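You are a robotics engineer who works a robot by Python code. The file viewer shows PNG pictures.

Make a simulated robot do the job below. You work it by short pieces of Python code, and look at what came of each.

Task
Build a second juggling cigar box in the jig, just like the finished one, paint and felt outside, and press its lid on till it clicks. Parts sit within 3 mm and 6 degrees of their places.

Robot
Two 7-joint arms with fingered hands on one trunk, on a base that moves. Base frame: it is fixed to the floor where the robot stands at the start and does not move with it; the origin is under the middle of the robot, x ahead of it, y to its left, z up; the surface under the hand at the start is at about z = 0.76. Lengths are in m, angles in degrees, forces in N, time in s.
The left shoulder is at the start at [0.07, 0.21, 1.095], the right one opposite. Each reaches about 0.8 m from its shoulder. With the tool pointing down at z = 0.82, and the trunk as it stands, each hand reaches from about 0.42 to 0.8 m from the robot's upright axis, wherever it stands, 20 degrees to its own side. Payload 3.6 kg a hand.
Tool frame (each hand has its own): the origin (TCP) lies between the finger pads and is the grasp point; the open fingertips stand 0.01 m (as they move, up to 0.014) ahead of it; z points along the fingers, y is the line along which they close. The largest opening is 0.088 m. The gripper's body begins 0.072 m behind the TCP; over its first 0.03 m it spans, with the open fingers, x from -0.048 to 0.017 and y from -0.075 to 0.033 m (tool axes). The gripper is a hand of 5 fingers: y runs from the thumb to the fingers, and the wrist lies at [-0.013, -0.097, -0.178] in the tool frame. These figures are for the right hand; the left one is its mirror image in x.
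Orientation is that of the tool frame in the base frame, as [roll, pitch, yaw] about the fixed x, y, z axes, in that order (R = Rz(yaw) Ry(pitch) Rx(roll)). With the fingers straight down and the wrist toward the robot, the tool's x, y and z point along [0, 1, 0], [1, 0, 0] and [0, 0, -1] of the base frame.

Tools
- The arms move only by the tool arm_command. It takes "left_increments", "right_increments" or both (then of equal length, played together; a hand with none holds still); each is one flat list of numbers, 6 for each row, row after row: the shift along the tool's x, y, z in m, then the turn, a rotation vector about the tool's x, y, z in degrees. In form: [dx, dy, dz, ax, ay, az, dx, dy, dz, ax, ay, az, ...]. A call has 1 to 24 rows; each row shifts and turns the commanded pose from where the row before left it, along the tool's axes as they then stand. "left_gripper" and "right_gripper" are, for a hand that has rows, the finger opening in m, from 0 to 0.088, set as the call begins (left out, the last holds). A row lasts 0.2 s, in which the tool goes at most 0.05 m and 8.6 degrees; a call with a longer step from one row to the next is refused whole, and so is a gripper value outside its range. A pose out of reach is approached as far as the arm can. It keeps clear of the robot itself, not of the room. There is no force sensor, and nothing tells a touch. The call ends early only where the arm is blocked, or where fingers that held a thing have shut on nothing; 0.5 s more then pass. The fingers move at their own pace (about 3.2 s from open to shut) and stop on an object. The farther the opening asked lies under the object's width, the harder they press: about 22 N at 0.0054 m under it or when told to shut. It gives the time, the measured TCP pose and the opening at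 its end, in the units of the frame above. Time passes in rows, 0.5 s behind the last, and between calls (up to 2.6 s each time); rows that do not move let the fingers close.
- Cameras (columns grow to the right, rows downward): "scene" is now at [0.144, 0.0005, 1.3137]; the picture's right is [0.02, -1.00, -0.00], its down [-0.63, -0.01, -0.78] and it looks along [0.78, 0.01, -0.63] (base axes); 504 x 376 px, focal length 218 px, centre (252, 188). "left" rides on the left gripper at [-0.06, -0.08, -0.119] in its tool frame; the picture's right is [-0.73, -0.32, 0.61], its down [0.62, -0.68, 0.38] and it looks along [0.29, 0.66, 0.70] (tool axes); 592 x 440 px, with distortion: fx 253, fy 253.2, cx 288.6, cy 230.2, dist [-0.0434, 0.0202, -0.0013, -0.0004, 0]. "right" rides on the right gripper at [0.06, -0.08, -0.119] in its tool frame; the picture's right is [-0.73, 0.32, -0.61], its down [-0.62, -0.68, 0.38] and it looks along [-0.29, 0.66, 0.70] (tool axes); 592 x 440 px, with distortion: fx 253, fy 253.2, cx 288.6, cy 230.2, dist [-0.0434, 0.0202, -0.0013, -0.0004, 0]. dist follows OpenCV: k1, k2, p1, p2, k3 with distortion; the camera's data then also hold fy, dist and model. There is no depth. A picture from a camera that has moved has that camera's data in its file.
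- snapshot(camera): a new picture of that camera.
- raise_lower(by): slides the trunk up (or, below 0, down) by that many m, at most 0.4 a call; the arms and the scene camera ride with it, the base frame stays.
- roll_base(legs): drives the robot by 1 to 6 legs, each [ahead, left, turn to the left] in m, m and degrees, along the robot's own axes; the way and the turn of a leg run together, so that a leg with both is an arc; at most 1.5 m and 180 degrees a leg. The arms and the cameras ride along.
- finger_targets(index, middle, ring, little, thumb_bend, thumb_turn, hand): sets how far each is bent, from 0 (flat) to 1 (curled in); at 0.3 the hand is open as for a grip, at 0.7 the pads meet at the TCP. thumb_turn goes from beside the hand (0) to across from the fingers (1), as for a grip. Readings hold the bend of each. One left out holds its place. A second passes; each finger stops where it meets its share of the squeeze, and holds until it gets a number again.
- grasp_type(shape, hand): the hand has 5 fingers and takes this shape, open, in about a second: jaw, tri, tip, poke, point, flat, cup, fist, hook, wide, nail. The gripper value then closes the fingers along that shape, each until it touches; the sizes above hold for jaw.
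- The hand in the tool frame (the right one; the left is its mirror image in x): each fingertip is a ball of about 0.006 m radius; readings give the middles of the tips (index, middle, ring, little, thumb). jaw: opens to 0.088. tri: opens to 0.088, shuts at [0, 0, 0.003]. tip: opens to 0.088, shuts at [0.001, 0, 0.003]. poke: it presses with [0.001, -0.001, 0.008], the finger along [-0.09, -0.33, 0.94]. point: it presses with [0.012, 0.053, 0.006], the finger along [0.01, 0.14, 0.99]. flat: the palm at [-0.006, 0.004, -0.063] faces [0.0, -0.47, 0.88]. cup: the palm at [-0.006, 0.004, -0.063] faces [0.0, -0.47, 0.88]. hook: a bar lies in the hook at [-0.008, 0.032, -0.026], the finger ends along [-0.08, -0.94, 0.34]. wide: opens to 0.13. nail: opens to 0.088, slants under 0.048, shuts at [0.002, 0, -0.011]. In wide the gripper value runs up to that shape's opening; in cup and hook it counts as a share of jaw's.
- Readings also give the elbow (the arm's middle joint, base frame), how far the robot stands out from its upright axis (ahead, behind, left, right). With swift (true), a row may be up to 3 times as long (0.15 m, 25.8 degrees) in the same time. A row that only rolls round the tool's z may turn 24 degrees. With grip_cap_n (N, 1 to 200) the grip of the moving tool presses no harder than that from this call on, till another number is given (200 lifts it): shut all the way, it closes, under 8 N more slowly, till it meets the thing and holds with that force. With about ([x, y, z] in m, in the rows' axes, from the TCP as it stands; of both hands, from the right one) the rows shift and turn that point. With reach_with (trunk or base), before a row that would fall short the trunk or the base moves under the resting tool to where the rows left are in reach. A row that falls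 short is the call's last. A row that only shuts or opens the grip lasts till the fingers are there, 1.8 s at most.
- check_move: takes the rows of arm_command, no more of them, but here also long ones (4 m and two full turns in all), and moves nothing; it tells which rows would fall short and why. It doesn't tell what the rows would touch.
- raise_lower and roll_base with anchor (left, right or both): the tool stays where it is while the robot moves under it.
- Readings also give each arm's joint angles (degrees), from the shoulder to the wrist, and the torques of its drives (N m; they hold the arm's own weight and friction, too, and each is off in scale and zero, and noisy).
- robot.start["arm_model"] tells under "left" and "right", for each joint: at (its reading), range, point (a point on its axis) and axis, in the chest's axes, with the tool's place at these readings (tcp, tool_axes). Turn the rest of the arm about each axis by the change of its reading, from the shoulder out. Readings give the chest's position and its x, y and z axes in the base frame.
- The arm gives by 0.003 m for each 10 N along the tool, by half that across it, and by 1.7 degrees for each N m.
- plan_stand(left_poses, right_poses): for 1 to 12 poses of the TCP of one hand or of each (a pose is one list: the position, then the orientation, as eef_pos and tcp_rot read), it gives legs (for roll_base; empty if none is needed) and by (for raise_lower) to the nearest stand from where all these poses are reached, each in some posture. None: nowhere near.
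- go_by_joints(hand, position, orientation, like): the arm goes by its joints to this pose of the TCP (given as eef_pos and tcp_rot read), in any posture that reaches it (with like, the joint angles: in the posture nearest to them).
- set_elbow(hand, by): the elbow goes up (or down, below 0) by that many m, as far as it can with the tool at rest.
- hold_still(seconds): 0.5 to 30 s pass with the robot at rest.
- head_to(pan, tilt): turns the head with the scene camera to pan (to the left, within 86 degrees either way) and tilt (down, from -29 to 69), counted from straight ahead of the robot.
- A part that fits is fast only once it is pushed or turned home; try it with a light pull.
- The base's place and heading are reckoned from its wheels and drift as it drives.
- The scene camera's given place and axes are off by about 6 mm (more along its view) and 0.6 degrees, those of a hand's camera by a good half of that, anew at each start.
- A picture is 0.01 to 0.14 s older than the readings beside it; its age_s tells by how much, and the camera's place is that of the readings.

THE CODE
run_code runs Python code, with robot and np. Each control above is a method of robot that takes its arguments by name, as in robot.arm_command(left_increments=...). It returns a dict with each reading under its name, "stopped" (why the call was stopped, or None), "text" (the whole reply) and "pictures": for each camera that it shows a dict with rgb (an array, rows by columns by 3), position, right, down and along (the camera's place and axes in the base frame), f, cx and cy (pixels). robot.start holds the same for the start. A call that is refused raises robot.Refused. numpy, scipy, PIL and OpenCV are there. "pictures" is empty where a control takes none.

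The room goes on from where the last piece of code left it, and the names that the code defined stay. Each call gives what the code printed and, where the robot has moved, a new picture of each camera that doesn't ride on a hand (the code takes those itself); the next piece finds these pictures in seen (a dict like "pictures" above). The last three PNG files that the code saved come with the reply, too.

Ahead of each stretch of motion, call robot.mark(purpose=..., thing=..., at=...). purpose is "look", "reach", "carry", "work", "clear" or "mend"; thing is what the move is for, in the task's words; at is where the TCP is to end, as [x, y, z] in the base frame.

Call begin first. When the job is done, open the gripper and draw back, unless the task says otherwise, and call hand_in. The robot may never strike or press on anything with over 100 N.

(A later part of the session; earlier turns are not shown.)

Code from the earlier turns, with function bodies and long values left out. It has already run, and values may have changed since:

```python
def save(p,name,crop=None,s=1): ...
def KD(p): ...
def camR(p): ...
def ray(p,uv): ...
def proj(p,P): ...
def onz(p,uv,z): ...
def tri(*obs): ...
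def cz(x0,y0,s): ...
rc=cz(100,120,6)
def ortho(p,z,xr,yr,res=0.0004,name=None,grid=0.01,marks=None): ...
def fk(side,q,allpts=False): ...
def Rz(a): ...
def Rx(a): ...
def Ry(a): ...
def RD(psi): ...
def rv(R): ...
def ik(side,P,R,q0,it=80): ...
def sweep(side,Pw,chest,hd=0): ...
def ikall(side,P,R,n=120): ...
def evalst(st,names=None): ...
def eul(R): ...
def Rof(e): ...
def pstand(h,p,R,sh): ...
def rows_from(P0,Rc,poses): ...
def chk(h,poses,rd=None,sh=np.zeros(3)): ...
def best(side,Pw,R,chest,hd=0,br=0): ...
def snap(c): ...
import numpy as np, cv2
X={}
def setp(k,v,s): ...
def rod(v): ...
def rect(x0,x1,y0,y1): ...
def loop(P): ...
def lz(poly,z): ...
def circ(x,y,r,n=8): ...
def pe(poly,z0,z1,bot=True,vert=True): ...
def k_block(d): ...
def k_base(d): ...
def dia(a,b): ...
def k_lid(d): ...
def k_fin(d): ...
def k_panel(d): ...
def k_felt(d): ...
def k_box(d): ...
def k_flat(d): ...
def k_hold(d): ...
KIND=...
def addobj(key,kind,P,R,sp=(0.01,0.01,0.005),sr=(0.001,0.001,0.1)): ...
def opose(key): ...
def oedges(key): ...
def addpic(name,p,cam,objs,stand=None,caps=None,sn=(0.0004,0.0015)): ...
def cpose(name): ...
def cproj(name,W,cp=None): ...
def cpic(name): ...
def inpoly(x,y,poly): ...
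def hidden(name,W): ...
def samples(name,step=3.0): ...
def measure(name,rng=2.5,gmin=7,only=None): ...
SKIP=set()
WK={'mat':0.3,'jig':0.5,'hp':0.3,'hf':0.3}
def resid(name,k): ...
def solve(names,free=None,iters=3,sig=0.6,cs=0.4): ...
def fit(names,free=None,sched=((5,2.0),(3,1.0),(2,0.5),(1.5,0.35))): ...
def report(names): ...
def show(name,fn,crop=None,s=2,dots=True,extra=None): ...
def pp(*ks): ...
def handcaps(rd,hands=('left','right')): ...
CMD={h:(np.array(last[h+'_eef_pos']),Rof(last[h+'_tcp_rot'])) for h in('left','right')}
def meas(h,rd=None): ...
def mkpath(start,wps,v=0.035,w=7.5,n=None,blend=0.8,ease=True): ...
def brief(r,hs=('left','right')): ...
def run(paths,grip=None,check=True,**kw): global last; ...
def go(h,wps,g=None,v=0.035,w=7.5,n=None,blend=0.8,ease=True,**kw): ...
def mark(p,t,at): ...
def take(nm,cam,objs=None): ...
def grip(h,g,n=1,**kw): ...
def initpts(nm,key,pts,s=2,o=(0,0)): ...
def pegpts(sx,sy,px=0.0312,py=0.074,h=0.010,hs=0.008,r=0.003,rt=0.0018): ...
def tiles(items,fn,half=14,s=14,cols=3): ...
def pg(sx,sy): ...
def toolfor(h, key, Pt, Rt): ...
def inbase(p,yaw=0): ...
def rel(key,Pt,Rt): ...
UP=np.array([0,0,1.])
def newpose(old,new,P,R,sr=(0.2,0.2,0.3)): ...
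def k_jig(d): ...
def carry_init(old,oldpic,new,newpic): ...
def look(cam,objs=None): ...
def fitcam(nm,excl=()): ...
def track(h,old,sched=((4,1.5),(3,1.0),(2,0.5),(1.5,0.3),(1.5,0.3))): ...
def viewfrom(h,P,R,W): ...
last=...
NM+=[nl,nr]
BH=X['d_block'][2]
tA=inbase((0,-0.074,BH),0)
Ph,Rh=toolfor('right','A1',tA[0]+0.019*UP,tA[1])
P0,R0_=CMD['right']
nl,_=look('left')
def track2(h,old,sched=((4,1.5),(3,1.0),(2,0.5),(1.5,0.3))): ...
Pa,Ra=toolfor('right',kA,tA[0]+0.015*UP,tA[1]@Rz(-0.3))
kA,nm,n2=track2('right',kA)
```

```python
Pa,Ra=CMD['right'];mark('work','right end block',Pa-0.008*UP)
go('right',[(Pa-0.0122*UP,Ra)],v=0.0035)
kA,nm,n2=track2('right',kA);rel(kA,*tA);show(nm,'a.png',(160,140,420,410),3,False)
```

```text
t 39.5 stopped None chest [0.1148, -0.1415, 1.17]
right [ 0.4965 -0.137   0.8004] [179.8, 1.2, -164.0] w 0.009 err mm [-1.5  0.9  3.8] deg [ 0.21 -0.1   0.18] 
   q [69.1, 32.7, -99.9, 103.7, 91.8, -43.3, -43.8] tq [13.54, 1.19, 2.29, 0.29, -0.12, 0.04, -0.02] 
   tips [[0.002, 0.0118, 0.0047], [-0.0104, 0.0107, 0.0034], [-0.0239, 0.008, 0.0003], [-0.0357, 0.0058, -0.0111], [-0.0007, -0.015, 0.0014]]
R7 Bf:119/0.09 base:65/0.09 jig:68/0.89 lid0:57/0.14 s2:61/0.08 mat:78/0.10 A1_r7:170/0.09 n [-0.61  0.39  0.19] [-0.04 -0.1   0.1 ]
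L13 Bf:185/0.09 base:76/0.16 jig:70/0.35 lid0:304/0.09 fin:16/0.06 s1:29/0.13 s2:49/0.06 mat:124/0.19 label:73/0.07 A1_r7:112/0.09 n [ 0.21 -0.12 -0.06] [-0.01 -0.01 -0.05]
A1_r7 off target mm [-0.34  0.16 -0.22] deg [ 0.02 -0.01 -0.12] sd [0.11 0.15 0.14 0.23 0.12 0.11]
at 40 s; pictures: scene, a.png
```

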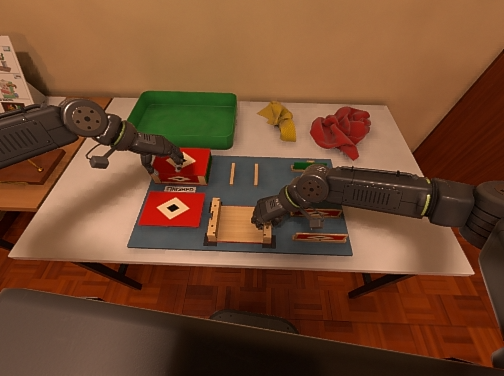

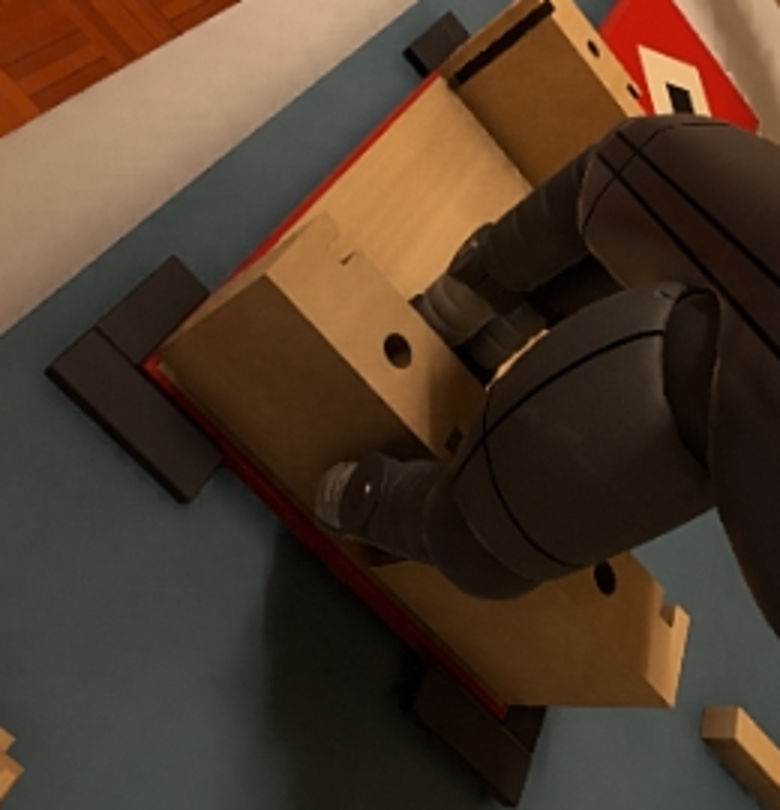

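```python
NM+=['R3','R4','R5','R7','L13']
fit(NM,None,((1.5,0.4),(1.5,0.3)))
setp('d_panel',[0.138,0.004,0.0425,0.0145,0.037,0.0057,0.0146,0.127],0.0005)
setp('d_felt',[0.107,0.004,0.0425,0.014,0.0038,0.026,0.007,0],0.0005)
setp('d_hp',[0.0115,0.147,0.012,0.003],0.001);setp('d_hf',[0.019,0.117,0.012,0.003],0.001)
yaw=eul(opose('base')[1])[2]
def T3(*o): return tri(*[(cpic(n),uv) for n,uv in o])
print('P1 top left back',T3(('L2',(1003/2,100/2)),('R0',rc(166,792))))
print('P2 top left back',T3(('L3',(768/2,126/2)),('R0',rc(388,510))))
for k,kind,p in(('P1','panel',(0.4915,-0.2892,0.810)),('P2','panel',(0.5662,-0.281,0.810)),('F1','felt',(0.6645,-0.270,0.810)),('F2','felt',(0.744,-0.261,0.810))): addobj(k,kind,p,Rz(yaw),sp=(0.005,0.005,0.001),sr=(0.002,0.03,0.03))
for k,kind,p in(('hP1','hp',(0.4915,-0.2892,0.7795)),('hP2','hp',(0.5662,-0.281,0.7795)),('hF1','hf',(0.666,-0.270,0.7795)),('hF2','hf',(0.7455,-0.261,0.7795))): addobj(k,kind,p,Rz(yaw),sp=(0.005,0.005,0.001),sr=(0.001,0.001,0.003))
SKIP.clear();PK=['P1','P2','F1','F2','hP1','hP2','hF1','hF2']
sub=['L0','R0','L1','R1','L2','L3','L8']
fit(sub,lambda k:k in PK,((2.5,1),(2,0.7),(1.5,0.5)))
fit(sub,lambda k:k in PK or k in('d_panel','d_felt','d_hp','d_hf'),((1.5,0.5),(1.5,0.3)));report(sub);pp('base',*PK)
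for k in('d_block','d_panel','d_felt','d_hp','d_hf','m_right'): print(k,np.round(X[k]*1e3,2))
show('L2','a.png',(220,0,540,240),4);show('R0','b.png',(100,120,300,340),5);show('L1','c.png',(470,110,592,290),6)
```

```text
P1 top left back (array([ 0.4852, -0.2185,  0.8103]), array([0.0002, 0.0002]))
P2 top left back (array([ 0.5603, -0.2105,  0.8094]), array([0.0005, 0.0005]))
L0 A0:172/0.05 B0:170/0.07 base:102/0.03 jig:39/0.42 lid0:235/0.09 fin:71/0.07 s1:68/0.09 s2:71/0.07 mat:52/0.09 label:57/0.04 F2:22/0.25 hF2:28/0.34 n [0.41 0.18 0.27] [0.   0.01 0.  ]
R0 A0:155/0.07 B0:127/0.10 base:89/0.07 jig:54/0.45 s1:14/0.05 s2:32/0.10 mat:174/0.12 P1:135/0.16 P2:120/0.23 F1:63/0.37 F2:52/0.55 hP1:81/0.08 hP2:69/0.06 hF1:29/0.49 hF2:24/0.36 n [ 0.09 -0.22 -0.15] [0.02 0.   0.01]
L1 A0:139/0.06 B0:158/0.05 base:35/0.06 jig:20/0.37 fin:12/0.05 s1:77/0.07 s2:81/0.06 mat:64/0.09 label:11/0.04 F2:96/0.37 hF1:18/0.61 hF2:50/0.21 n [-0.25  0.14  0.24] [-0.   -0.03  0.01]
R1 B0:67/0.08 mat:203/0.67 P1:54/0.32 P2:136/0.16 F1:82/0.32 F2:66/0.47 hP1:70/0.12 hP2:73/0.17 hF1:39/0.08 hF2:33/0.07 n [-0.09  0.4   0.12] [-0.03  0.   -0.04]
L2 A0:214/0.09 B0:116/0.05 base:82/0.06 jig:60/0.31 s2:88/0.06 mat:83/0.10 P1:88/0.22 P2:56/0.08 F1:75/0.25 F2:8/0.03 hP1:61/0.19 hP2:51/0.15 hF1:39/0.13 hF2:4/0.68 n [-0.56  0.39 -0.43] [-0.02 -0.    0.01]
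L3 A0:217/0.09 base:36/0.04 jig:55/0.16 s2:116/0.10 mat:52/0.12 B1:128/0.07 P2:62/0.18 F1:76/0.36 F2:21/0.13 hP1:46/0.07 hP2:52/0.06 hF1:39/0.26 hF2:8/0.59 n [-0.18 -0.09  0.17] [-0.02 -0.    0.01]
L8 A0:123/0.09 Bf:185/0.08 base:112/0.10 jig:86/0.39 lid0:305/0.08 fin:16/0.04 s1:31/0.18 s2:29/0.08 mat:131/0.10 label:73/0.06 P1:44/0.25 P2:80/0.38 F1:42/0.23 F2:22/0.90 hP1:41/0.36 hP2:39/0.45 hF1:20/0.14 hF2:16/0.12 n [-0.08 -0.06  0.06] [ 0.    0.04 -0.05]
base [507.46 -64.   773.89] [-0.01  0.01  6.32] sd [0.29 0.3  1.3  0.05 0.05 0.06]
P1 [ 490.87 -287.92  810.02] [-0.18 -2.3   6.44] sd [0.07 0.3  0.11 0.09 0.4  0.08]
P2 [ 565.42 -279.18  810.35] [-0.23 -2.41  6.43] sd [0.07 0.27 0.13 0.1  0.32 0.07]
F1 [ 663.01 -267.92  810.14] [0.01 0.   5.89] sd [0.19 0.29 0.33 0.11 0.61 0.15]
F2 [ 742.72 -259.28  810.09] [0.05 0.46 5.73] sd [0.26 0.27 0.36 0.11 0.79 0.21]
hP1 [ 492.11 -289.64  779.5 ] [0.   0.   6.32] sd [0.29 0.91 0.55 0.06 0.06 0.15]
hP2 [ 566.65 -281.56  779.39] [ 0.   -0.    6.32] sd [0.31 1.02 0.64 0.06 0.06 0.15]
hF1 [ 666.45 -268.53  778.96] [-0.   -0.    6.31] sd [0.44 0.95 0.78 0.06 0.06 0.16]
hF2 [ 745.77 -259.81  778.89] [-0.   -0.    6.32] sd [0.58 1.05 0.77 0.06 0.06 0.16]
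d_block [115.02  19.94  42.96  50.55   4.68   6.    16.13  28.08   2.93   7.96  31.02   3.2   -0.01]
d_panel [137.91   3.83  42.44  14.53  37.05   5.69  14.61 127.01]
d_felt [107.3    3.48  42.5   13.68   3.93  25.84   7.23   0.05]
d_hp [ 12.14 146.94  12.17   3.  ]
d_hf [ 19.14 116.97  12.     3.  ]
m_right [-5.71 -0.17  3.9  -1.94  6.34  7.56]
at 40 s; pictures: a.png, b.png, c.png
```

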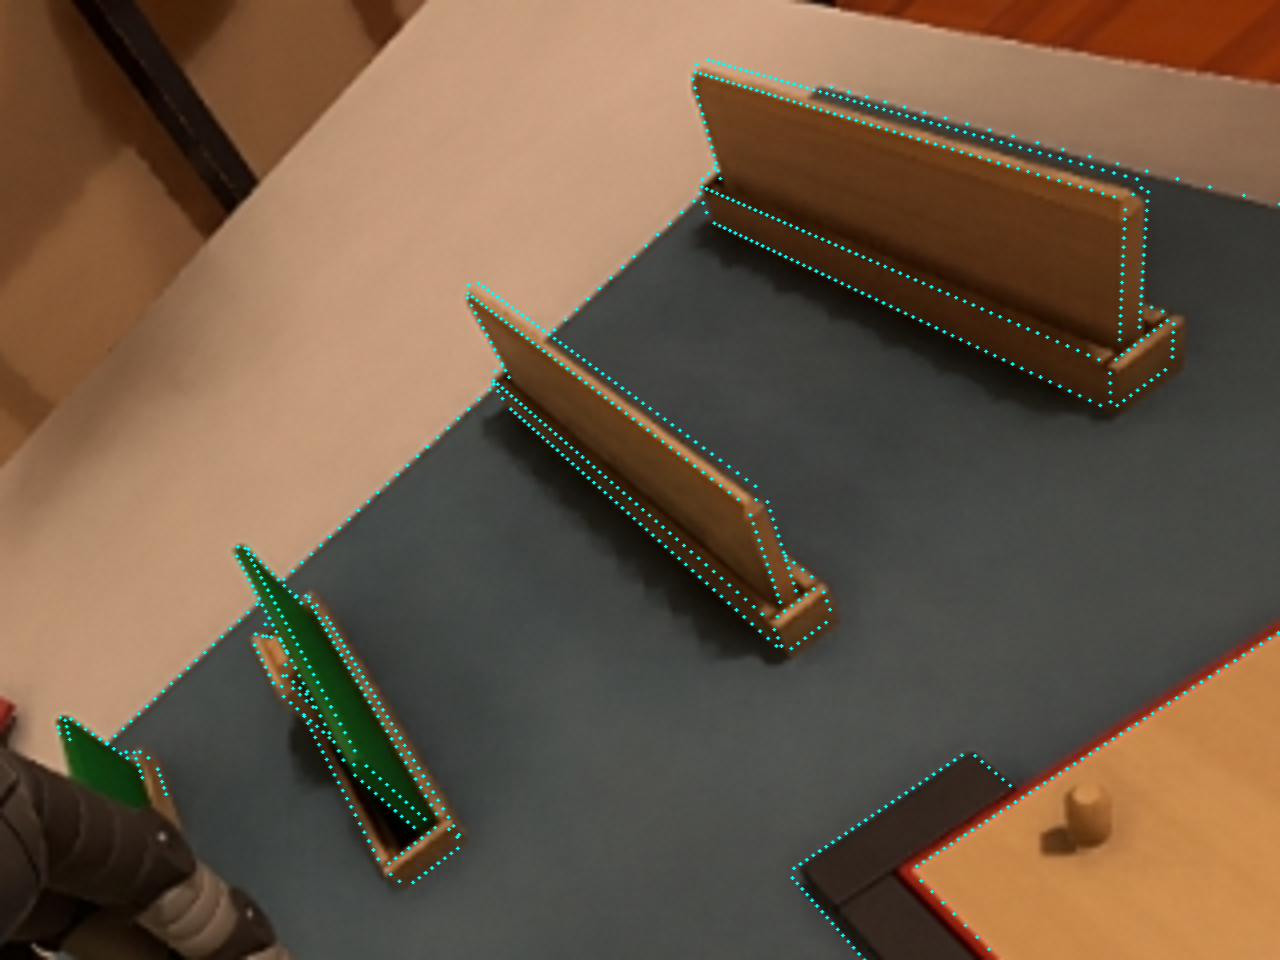

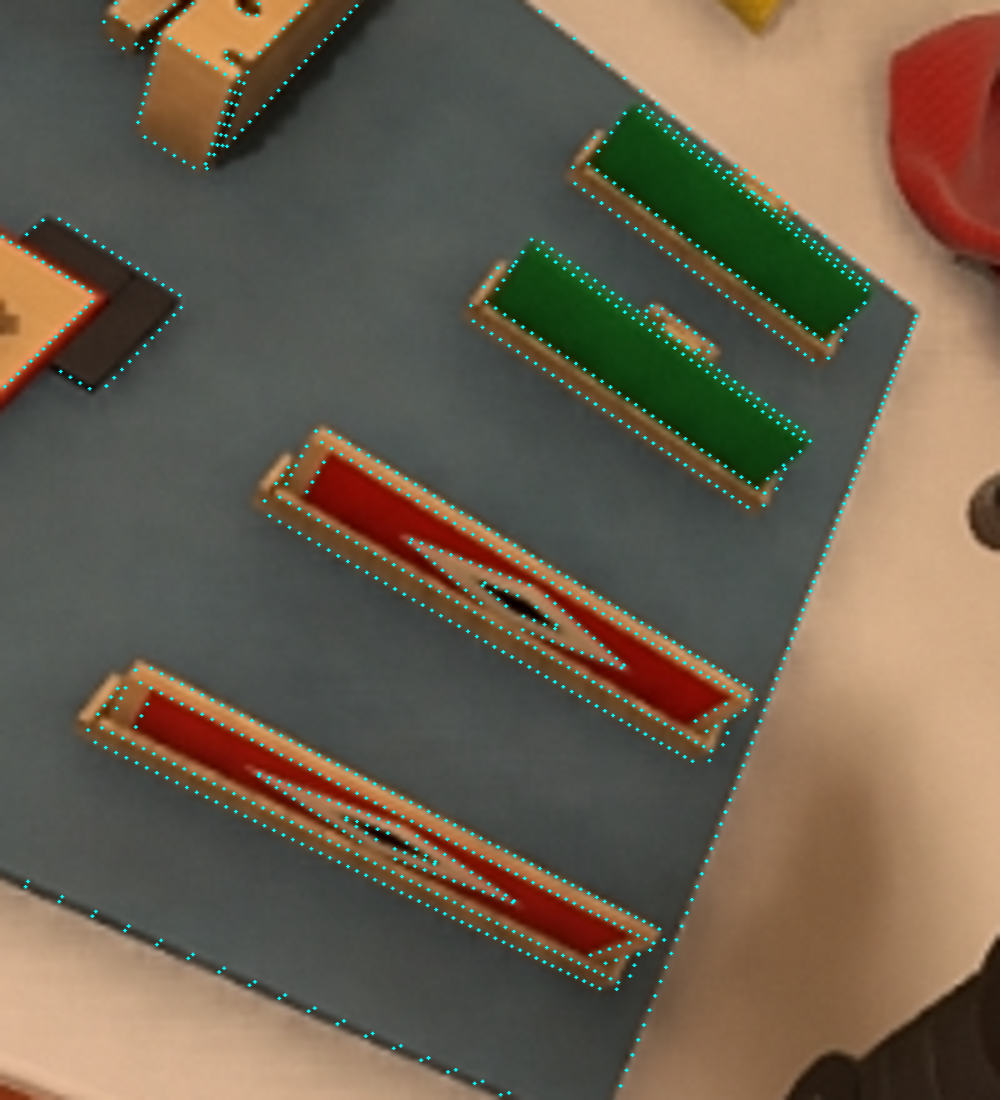

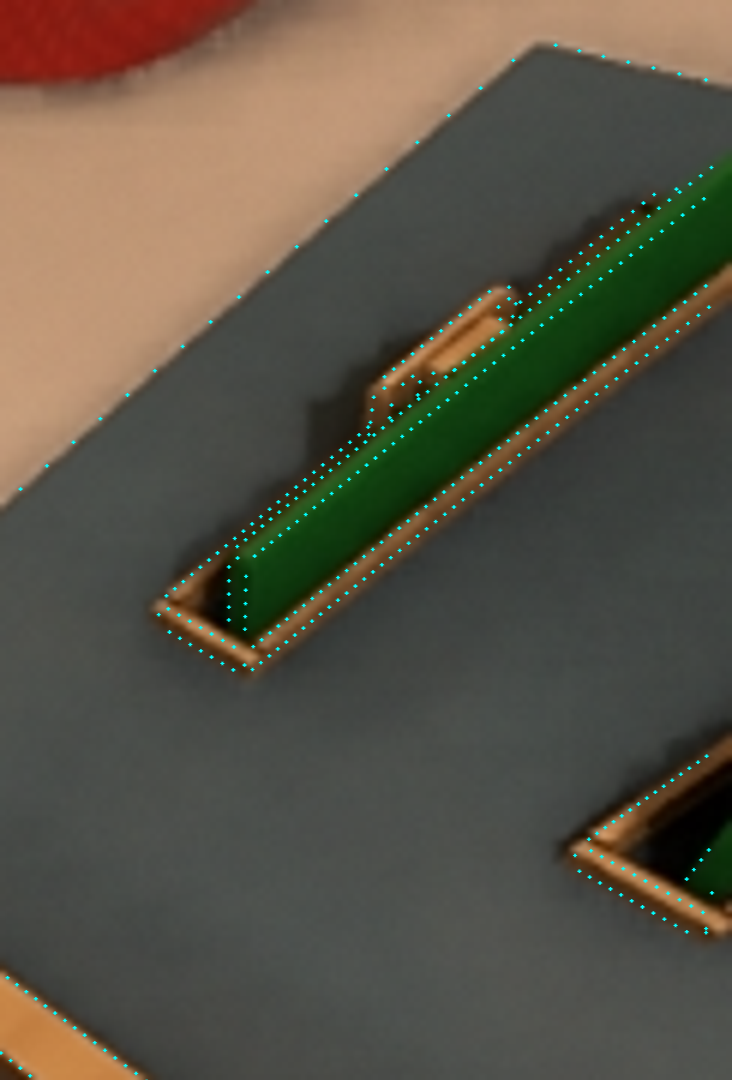

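```python
P,R=opose('P1');yaw=eul(opose('base')[1])[2]
gP=P+R@np.array([0,-0.002,-0.015]);RP=RD(yaw+180+2)
mark('clear','right end block',CMD['right'][0]+0.06*UP)
Pa,Ra=CMD['right']
run({'right':[(Pa+0.002*UP,Ra),(Pa+0.004*UP,Ra),(Pa+0.004*UP,Ra)]},{'right':0.038})
newpose(kA,'Af',*opose(kA),sr=(0.01,0.01,0.03))
mark('reach','far side panel',gP)
Pa,Ra=CMD['right']
go('right',[(Pa+0.055*UP,Ra),(gP+0.05*UP,RP)],v=[0.02,0.03],w=7)
nm,_=look('right');fitcam(nm);show(nm,'a.png')
```

```text
t 40.7 stopped None chest [0.1155, -0.1409, 1.1706]
right [ 0.4992 -0.137   0.8019] [179.8, 1.1, -164.0] w 0.0342 err mm [1.2 0.9 1.3] deg [ 0.18 -0.    0.18] 
   q [69.1, 32.7, -99.7, 103.6, 92.0, -43.6, -43.9] tq [17.46, 0.58, 4.1, 1.45, 0.21, 0.34, 0.05] 
   tips [[0.0034, 0.0258, 0.0039], [-0.009, 0.025, 0.0024], [-0.0234, 0.025, 0.0012], [-0.0353, 0.0233, -0.0094], [0.0, -0.026, 0.0034]]
t 44.5 stopped None chest [0.115, -0.1412, 1.1726]
right [ 0.4905 -0.2903  0.8462] [-180.0, 0.2, -81.5] w 0.0371 err mm [-1.2 -0.4  1.2] deg [0.2  0.03 0.18] 
   q [94.5, 30.2, -123.7, 98.8, 120.8, -80.7, -132.2] tq [19.47, -0.55, 3.2, -0.41, 0.33, -0.46, 0.04] 
   tips [[0.0054, 0.0247, 0.0029], [-0.009, 0.0245, 0.0035], [-0.0234, 0.025, 0.0012], [-0.0363, 0.0272, -0.0105], [0.0, -0.026, 0.0034]]
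at 44 s; pictures: scene, a.png
```

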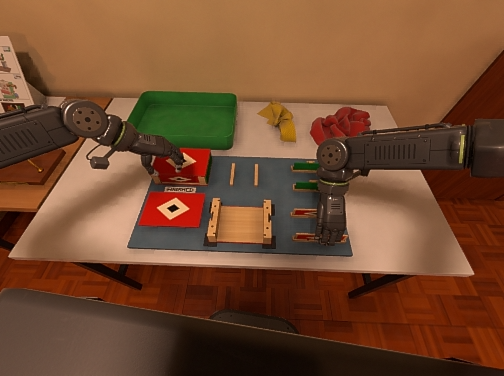

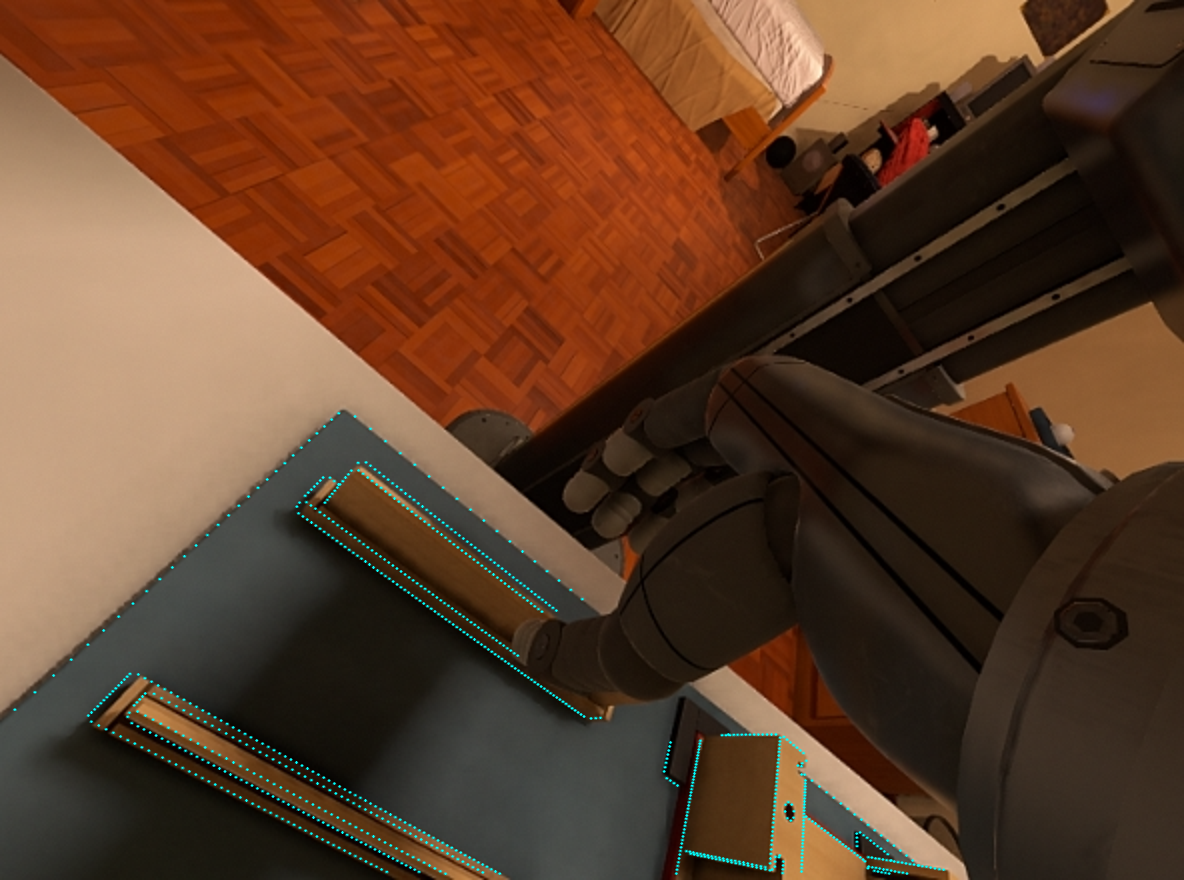

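```python
nR=nm;nl,_=look('left');fitcam(nl)
setp('d_panel',[0.138,0.0034,0.0425,0.0145,0.037,0.0057,0.0146,0.127],0.001);setp('d_hp',[0.012,0.149,0.012,0.003],0.001)
X['hP1'][1]+=0.0017;X['hP2'][1]+=0.002
WK['felt']=0.2
NM+=[nR,nl]
fit(NM,None,((2,0.7),(1.5,0.4),(1.5,0.3),(1.5,0.3)));report([nR,nl,'L2','L3','R0']);pp('base','Af','Bf','P1','P2','hP1','hP2')
for k in('d_block','d_panel','d_hp','m_right'): print(k,np.round(X[k]*1e3,2))
show(nR,'a.png',(30,190,330,440),4);show(nR,'b.png',(30,320,150,420),9,False);show('L3','c.png',(300,10,430,130),8)
```

```text
R8 Af:90/0.11 Bf:23/0.13 base:39/0.22 jig:17/1.00 P1:23/0.08 P2:131/0.06 mat:64/0.13 hP1:71/0.07 hP2:117/0.06 n [0.34 0.03 0.23] [-0.04  0.07 -0.03]
L14 Af:155/0.07 Bf:182/0.10 base:76/0.11 jig:69/0.40 lid0:305/0.07 fin:17/0.04 P1:56/0.63 P2:70/0.23 F1:39/0.21 F2:36/0.35 s1:30/0.10 s2:49/0.06 mat:138/0.12 label:73/0.07 hP1:38/0.27 hP2:32/0.50 hF1:15/0.11 hF2:18/0.07 n [ 0.24 -0.02  0.03] [-0.01 -0.01 -0.04]
L2 A0:213/0.09 B0:115/0.05 base:82/0.07 jig:59/0.26 s2:88/0.06 mat:83/0.16 P1:70/0.14 P2:63/0.17 F1:76/0.42 F2:8/0.08 hP1:68/0.08 hP2:57/0.07 hF1:40/0.12 hF2:4/0.71 n [-0.69  0.37 -0.42] [-0.03  0.    0.01]
L3 A0:216/0.09 base:36/0.04 jig:55/0.17 s2:117/0.10 mat:52/0.09 B1:127/0.07 P2:65/0.19 F1:74/0.51 F2:20/0.18 hP1:58/0.06 hP2:62/0.13 hF1:40/0.25 hF2:8/0.57 n [-0.32 -0.1   0.21] [-0.04  0.    0.02]
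R0 A0:155/0.07 B0:127/0.10 base:88/0.07 jig:55/0.37 s1:14/0.05 s2:31/0.11 mat:174/0.08 P1:138/0.24 P2:120/0.14 F1:59/0.70 F2:52/0.62 hP1:83/0.20 hP2:73/0.06 hF1:29/0.31 hF2:24/0.26 n [ 0.13 -0.37 -0.21] [ 0.02 -0.01 -0.01]
base [507.63 -63.9  773.88] [-0.02  0.    6.31] sd [0.23 0.24 0.44 0.05 0.05 0.05]
Af [ 515.91 -137.52  816.58] [-0.04 -0.05  6.28] sd [0.25 0.33 0.46 0.35 0.18 0.29]
Bf [499.18   9.43 816.77] [   0.08    0.05 -173.51] sd [0.25 0.26 0.45 0.11 0.07 0.07]
P1 [ 491.38 -287.5   810.37] [-0.13 -1.3   6.41] sd [0.25 0.28 0.44 0.09 0.18 0.08]
P2 [ 565.86 -279.14  810.6 ] [-0.13 -1.65  6.33] sd [0.24 0.29 0.44 0.1  0.11 0.06]
hP1 [ 492.25 -288.17  779.49] [-0.   -0.    6.31] sd [0.3  0.48 0.51 0.06 0.06 0.13]
hP2 [ 566.8  -279.72  779.69] [0.   0.   6.33] sd [0.28 0.73 0.57 0.06 0.06 0.11]
d_block [115.07  19.94  42.96  50.58   4.69   6.    16.14  28.08   2.94   7.96  31.04   3.19  -0.  ]
d_panel [138.     3.42  42.69  14.26  37.07   5.58  14.6  127.09]
d_hp [ 12.38 148.85  11.85   3.  ]
m_right [-5.52 -0.29  4.23 -2.65  5.95  6.86]
at 44 s; pictures: a.png, b.png, c.png
```

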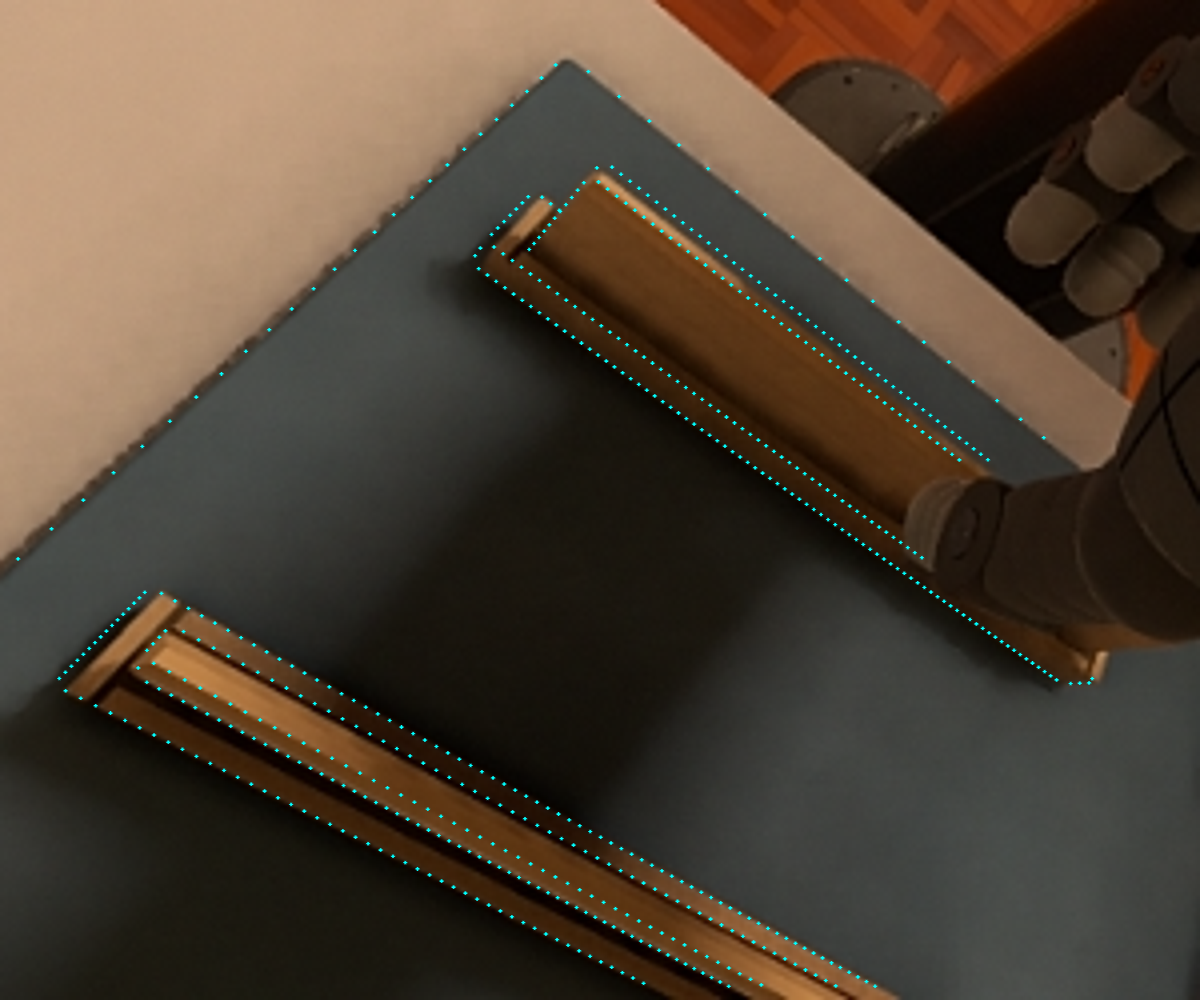

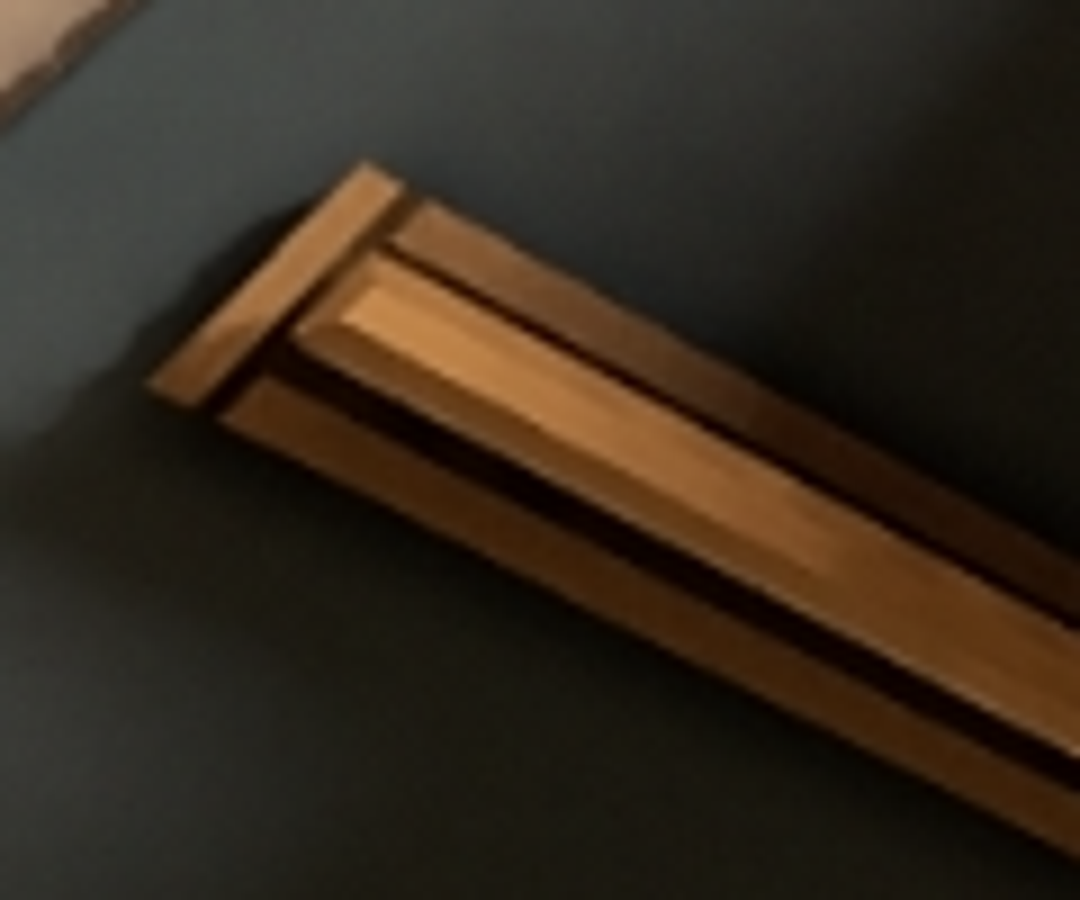

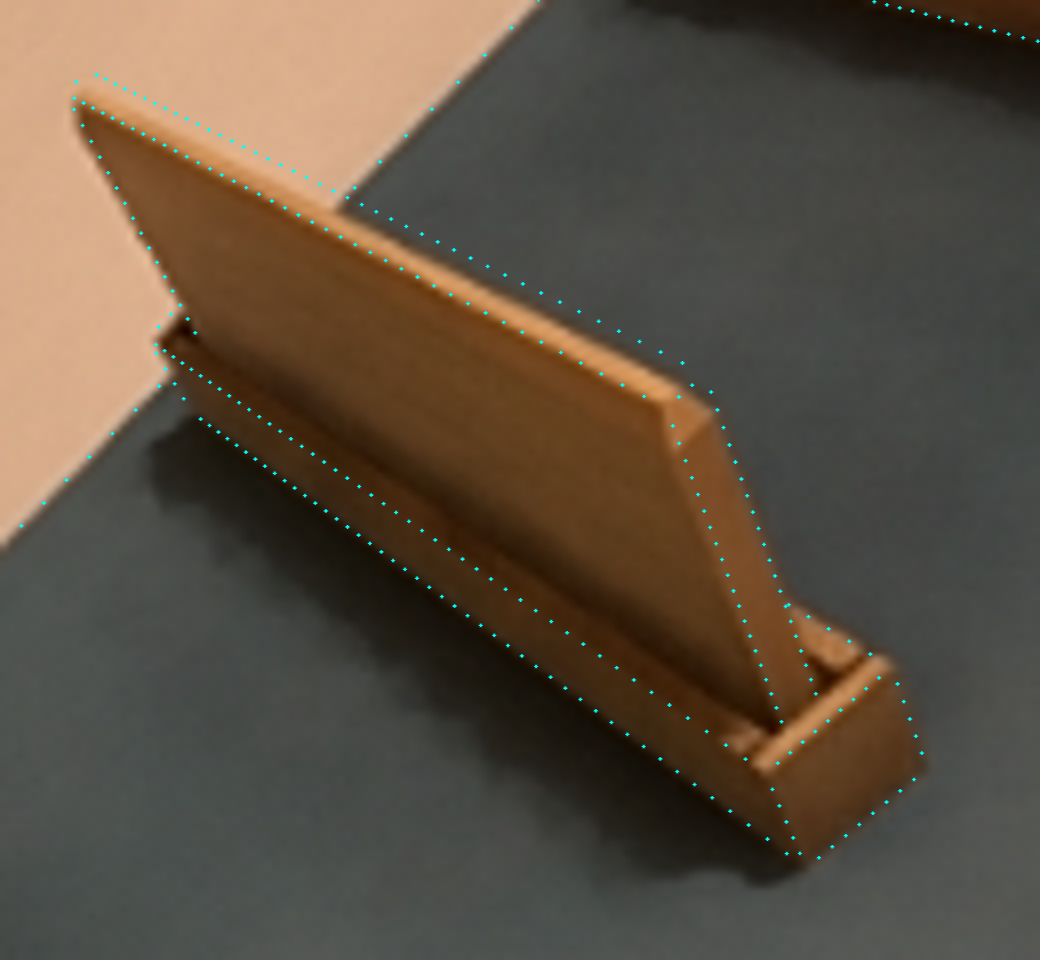

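```python
def k_panel(d):
    L,t,H,d1,d2,d3,d4,pl,ct,cl,ch=d;P=rect(-t/2,t/2,-L/2,L/2);Q=rect(-ct/2,ct/2,-L/2+cl,L/2-cl);x=-t/2-0.0002
    E=lz(Q,0)+lz(Q,-H)+[((a,b,-ch),(a,b,-H+ch)) for a,b in P]
    for D in (dia(d1,d2),dia(d3,d4)): E+=loop([(x,y,-H/2+z) for z,y in D])
    E+=[((x,s*pl/2,-0.004),(x,s*pl/2,-H+0.004)) for s in(1,-1)]
    E+=lz(P,-ch)+lz(P,-H+ch)
    return E,[(P,-H+ch,-ch),(Q,-H,0)]
KIND['panel']=(k_panel,'d_panel');setp('d_panel',[0.1385,0.004,0.0427,0.0143,0.037,0.0056,0.0146,0.127,0.002,0.0012,0.003],[0.001,0.0003,0.0003,0.0005,0.0005,0.0005,0.0005,0.001,0.0005,0.0005,0.0007])
for k in('P1','P2'): X[k][0]+=0.0006;X[k][4]=0;X[k][3]=0
fit(NM,None,((1.5,0.5),(1.2,0.3),(1.0,0.3)));report([nR,'L2','L3','R0']);pp('P1','P2');print(np.round(X['d_panel']*1e3,2))
show(nR,'b.png',(30,190,330,440),4);show('L3','c.png',(300,10,430,130),8)
```

```text
R8 Af:88/0.10 Bf:22/0.10 base:37/0.15 jig:14/0.66 P1:63/0.06 P2:193/0.08 mat:49/0.06 hP1:71/0.12 hP2:117/0.06 n [ 0.39 -0.01  0.16] [-0.02  0.07 -0.01]
L2 A0:211/0.09 B0:113/0.05 base:82/0.06 jig:59/0.24 s2:87/0.07 mat:85/0.10 P1:104/0.11 P2:108/0.09 F1:76/0.40 F2:8/0.11 hP1:68/0.10 hP2:55/0.05 hF1:54/0.19 hF2:4/0.71 n [-0.71  0.49 -0.39] [-0.01 -0.    0.01]
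L3 A0:216/0.09 base:36/0.03 jig:52/0.19 s2:116/0.10 mat:52/0.12 B1:124/0.06 P2:87/0.07 F1:70/0.47 F2:19/0.16 hP1:57/0.08 hP2:61/0.06 hF1:43/0.24 hF2:6/0.44 n [-0.32 -0.02  0.24] [-0.03 -0.    0.01]
R0 A0:154/0.07 B0:125/0.09 base:89/0.07 jig:55/0.44 s1:14/0.03 s2:31/0.09 mat:174/0.11 P1:186/0.11 P2:141/0.11 F1:48/0.41 F2:46/0.60 hP1:82/0.08 hP2:71/0.05 hF1:51/0.38 hF2:44/0.19 n [ 0.12 -0.32 -0.23] [0.03 0.   0.  ]
P1 [ 492.23 -287.46  810.34] [0.02 0.2  6.28] sd [0.25 0.27 0.44 0.1  0.25 0.09]
P2 [ 566.8  -279.1   810.47] [ 0.05 -0.05  6.31] sd [0.25 0.27 0.43 0.1  0.18 0.07]
[138.12   3.99  42.7   13.88  36.95   5.56  14.61 126.97   1.63   1.24   3.13]
at 44 s; pictures: b.png, c.png
```

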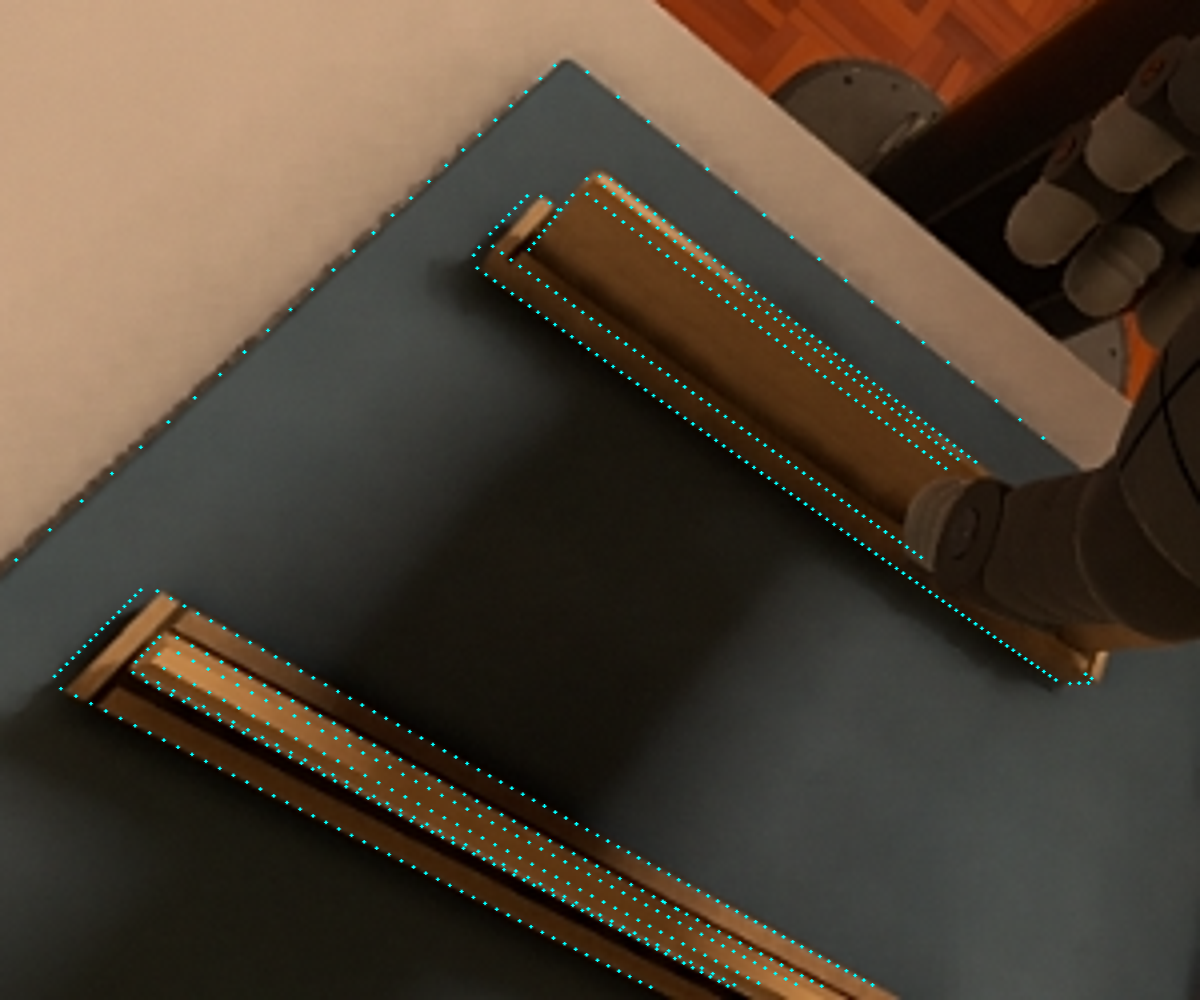

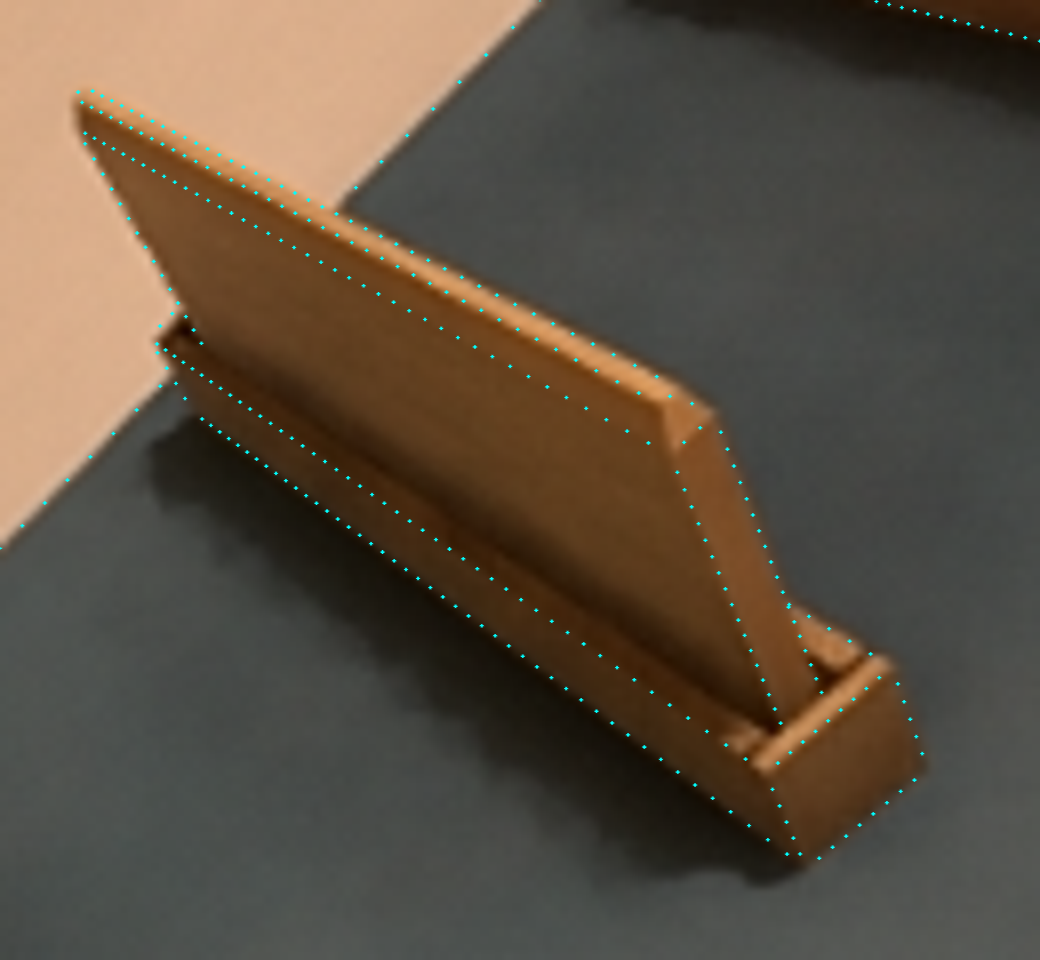

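```python
P,R=opose('P1');gP=P+R@np.array([-0.0003,-0.001,-0.015])
off=0.6*(meas('right')[0]-CMD['right'][0])
mark('reach','far side panel',gP)
go('right',[(gP-off,RP)],g=0.024,v=0.015)
grip('right',0.0)
newpose('P1','P1_0',*opose('P1'));nm,_=look('right');fitcam(nm,['P1_0']);fit([nm],lambda k:k=='P1_0',((5,2),(3,1),(2,0.5),(1.5,0.3)));report([nm]);pp('P1','P1_0');show(nm,'a.png',(170,180,420,420),4);show(nm,'b.png',(170,180,420,420),4,False);print(last['right_bend'])
```

```text
t 46.0 stopped None chest [0.1155, -0.1415, 1.17]
right [ 0.4929 -0.2889  0.7934] [-180.0, 0.2, -81.6] w 0.0233 err mm [ 0.2 -0.7 -1.2] deg [0.2  0.03 0.08] 
   q [90.4, 25.9, -128.3, 92.8, 120.5, -75.2, -135.8] tq [18.65, 0.5, 3.03, -0.26, 0.2, -0.32, 0.03] 
   tips [[0.0048, 0.0178, 0.0032], [-0.0086, 0.0184, 0.0033], [-0.0226, 0.0182, 0.0009], [-0.0365, 0.0203, -0.01], [0.0001, -0.0196, 0.0031]]
t 48.0 stopped None chest [0.1158, -0.1417, 1.17]
right [ 0.4929 -0.2887  0.7937] [-179.9, 0.3, -81.3] w 0.0001 err mm [ 0.2 -0.5 -0.9] deg [ 0.31 -0.05  0.38] 
   q [90.4, 25.8, -128.3, 92.9, 120.4, -75.3, -135.8] tq [19.48, -0.31, 3.27, -0.4, 0.51, -0.36, 0.16] 
   tips [[0.0033, 0.0039, 0.0019], [-0.0072, 0.0036, 0.0045], [-0.0237, 0.0036, 0.0001], [-0.0359, 0.0026, -0.009], [-0.0004, -0.0057, 0.0028]]
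R9 Af:44/0.11 base:33/0.33 jig:12/1.62 P2:142/0.08 mat:32/0.34 hP1:117/0.07 hP2:99/0.14 P1_0:76/0.73 n [-0.09 -0.76  0.35] [0.02 0.01 0.07]
P1 [ 492.23 -287.46  810.34] [0.02 0.2  6.28] sd [0.25 0.27 0.44 0.1  0.25 0.09]
P1_0 [ 499.52 -285.26  818.13] [ 0.02 46.65 11.49] sd [7.01 1.73 9.17 8.32 1.76 2.23]
[0.71, 0.7, 0.71, 0.71, 0.7, 1.0]
at 48 s; pictures: scene, a.png, b.png
```

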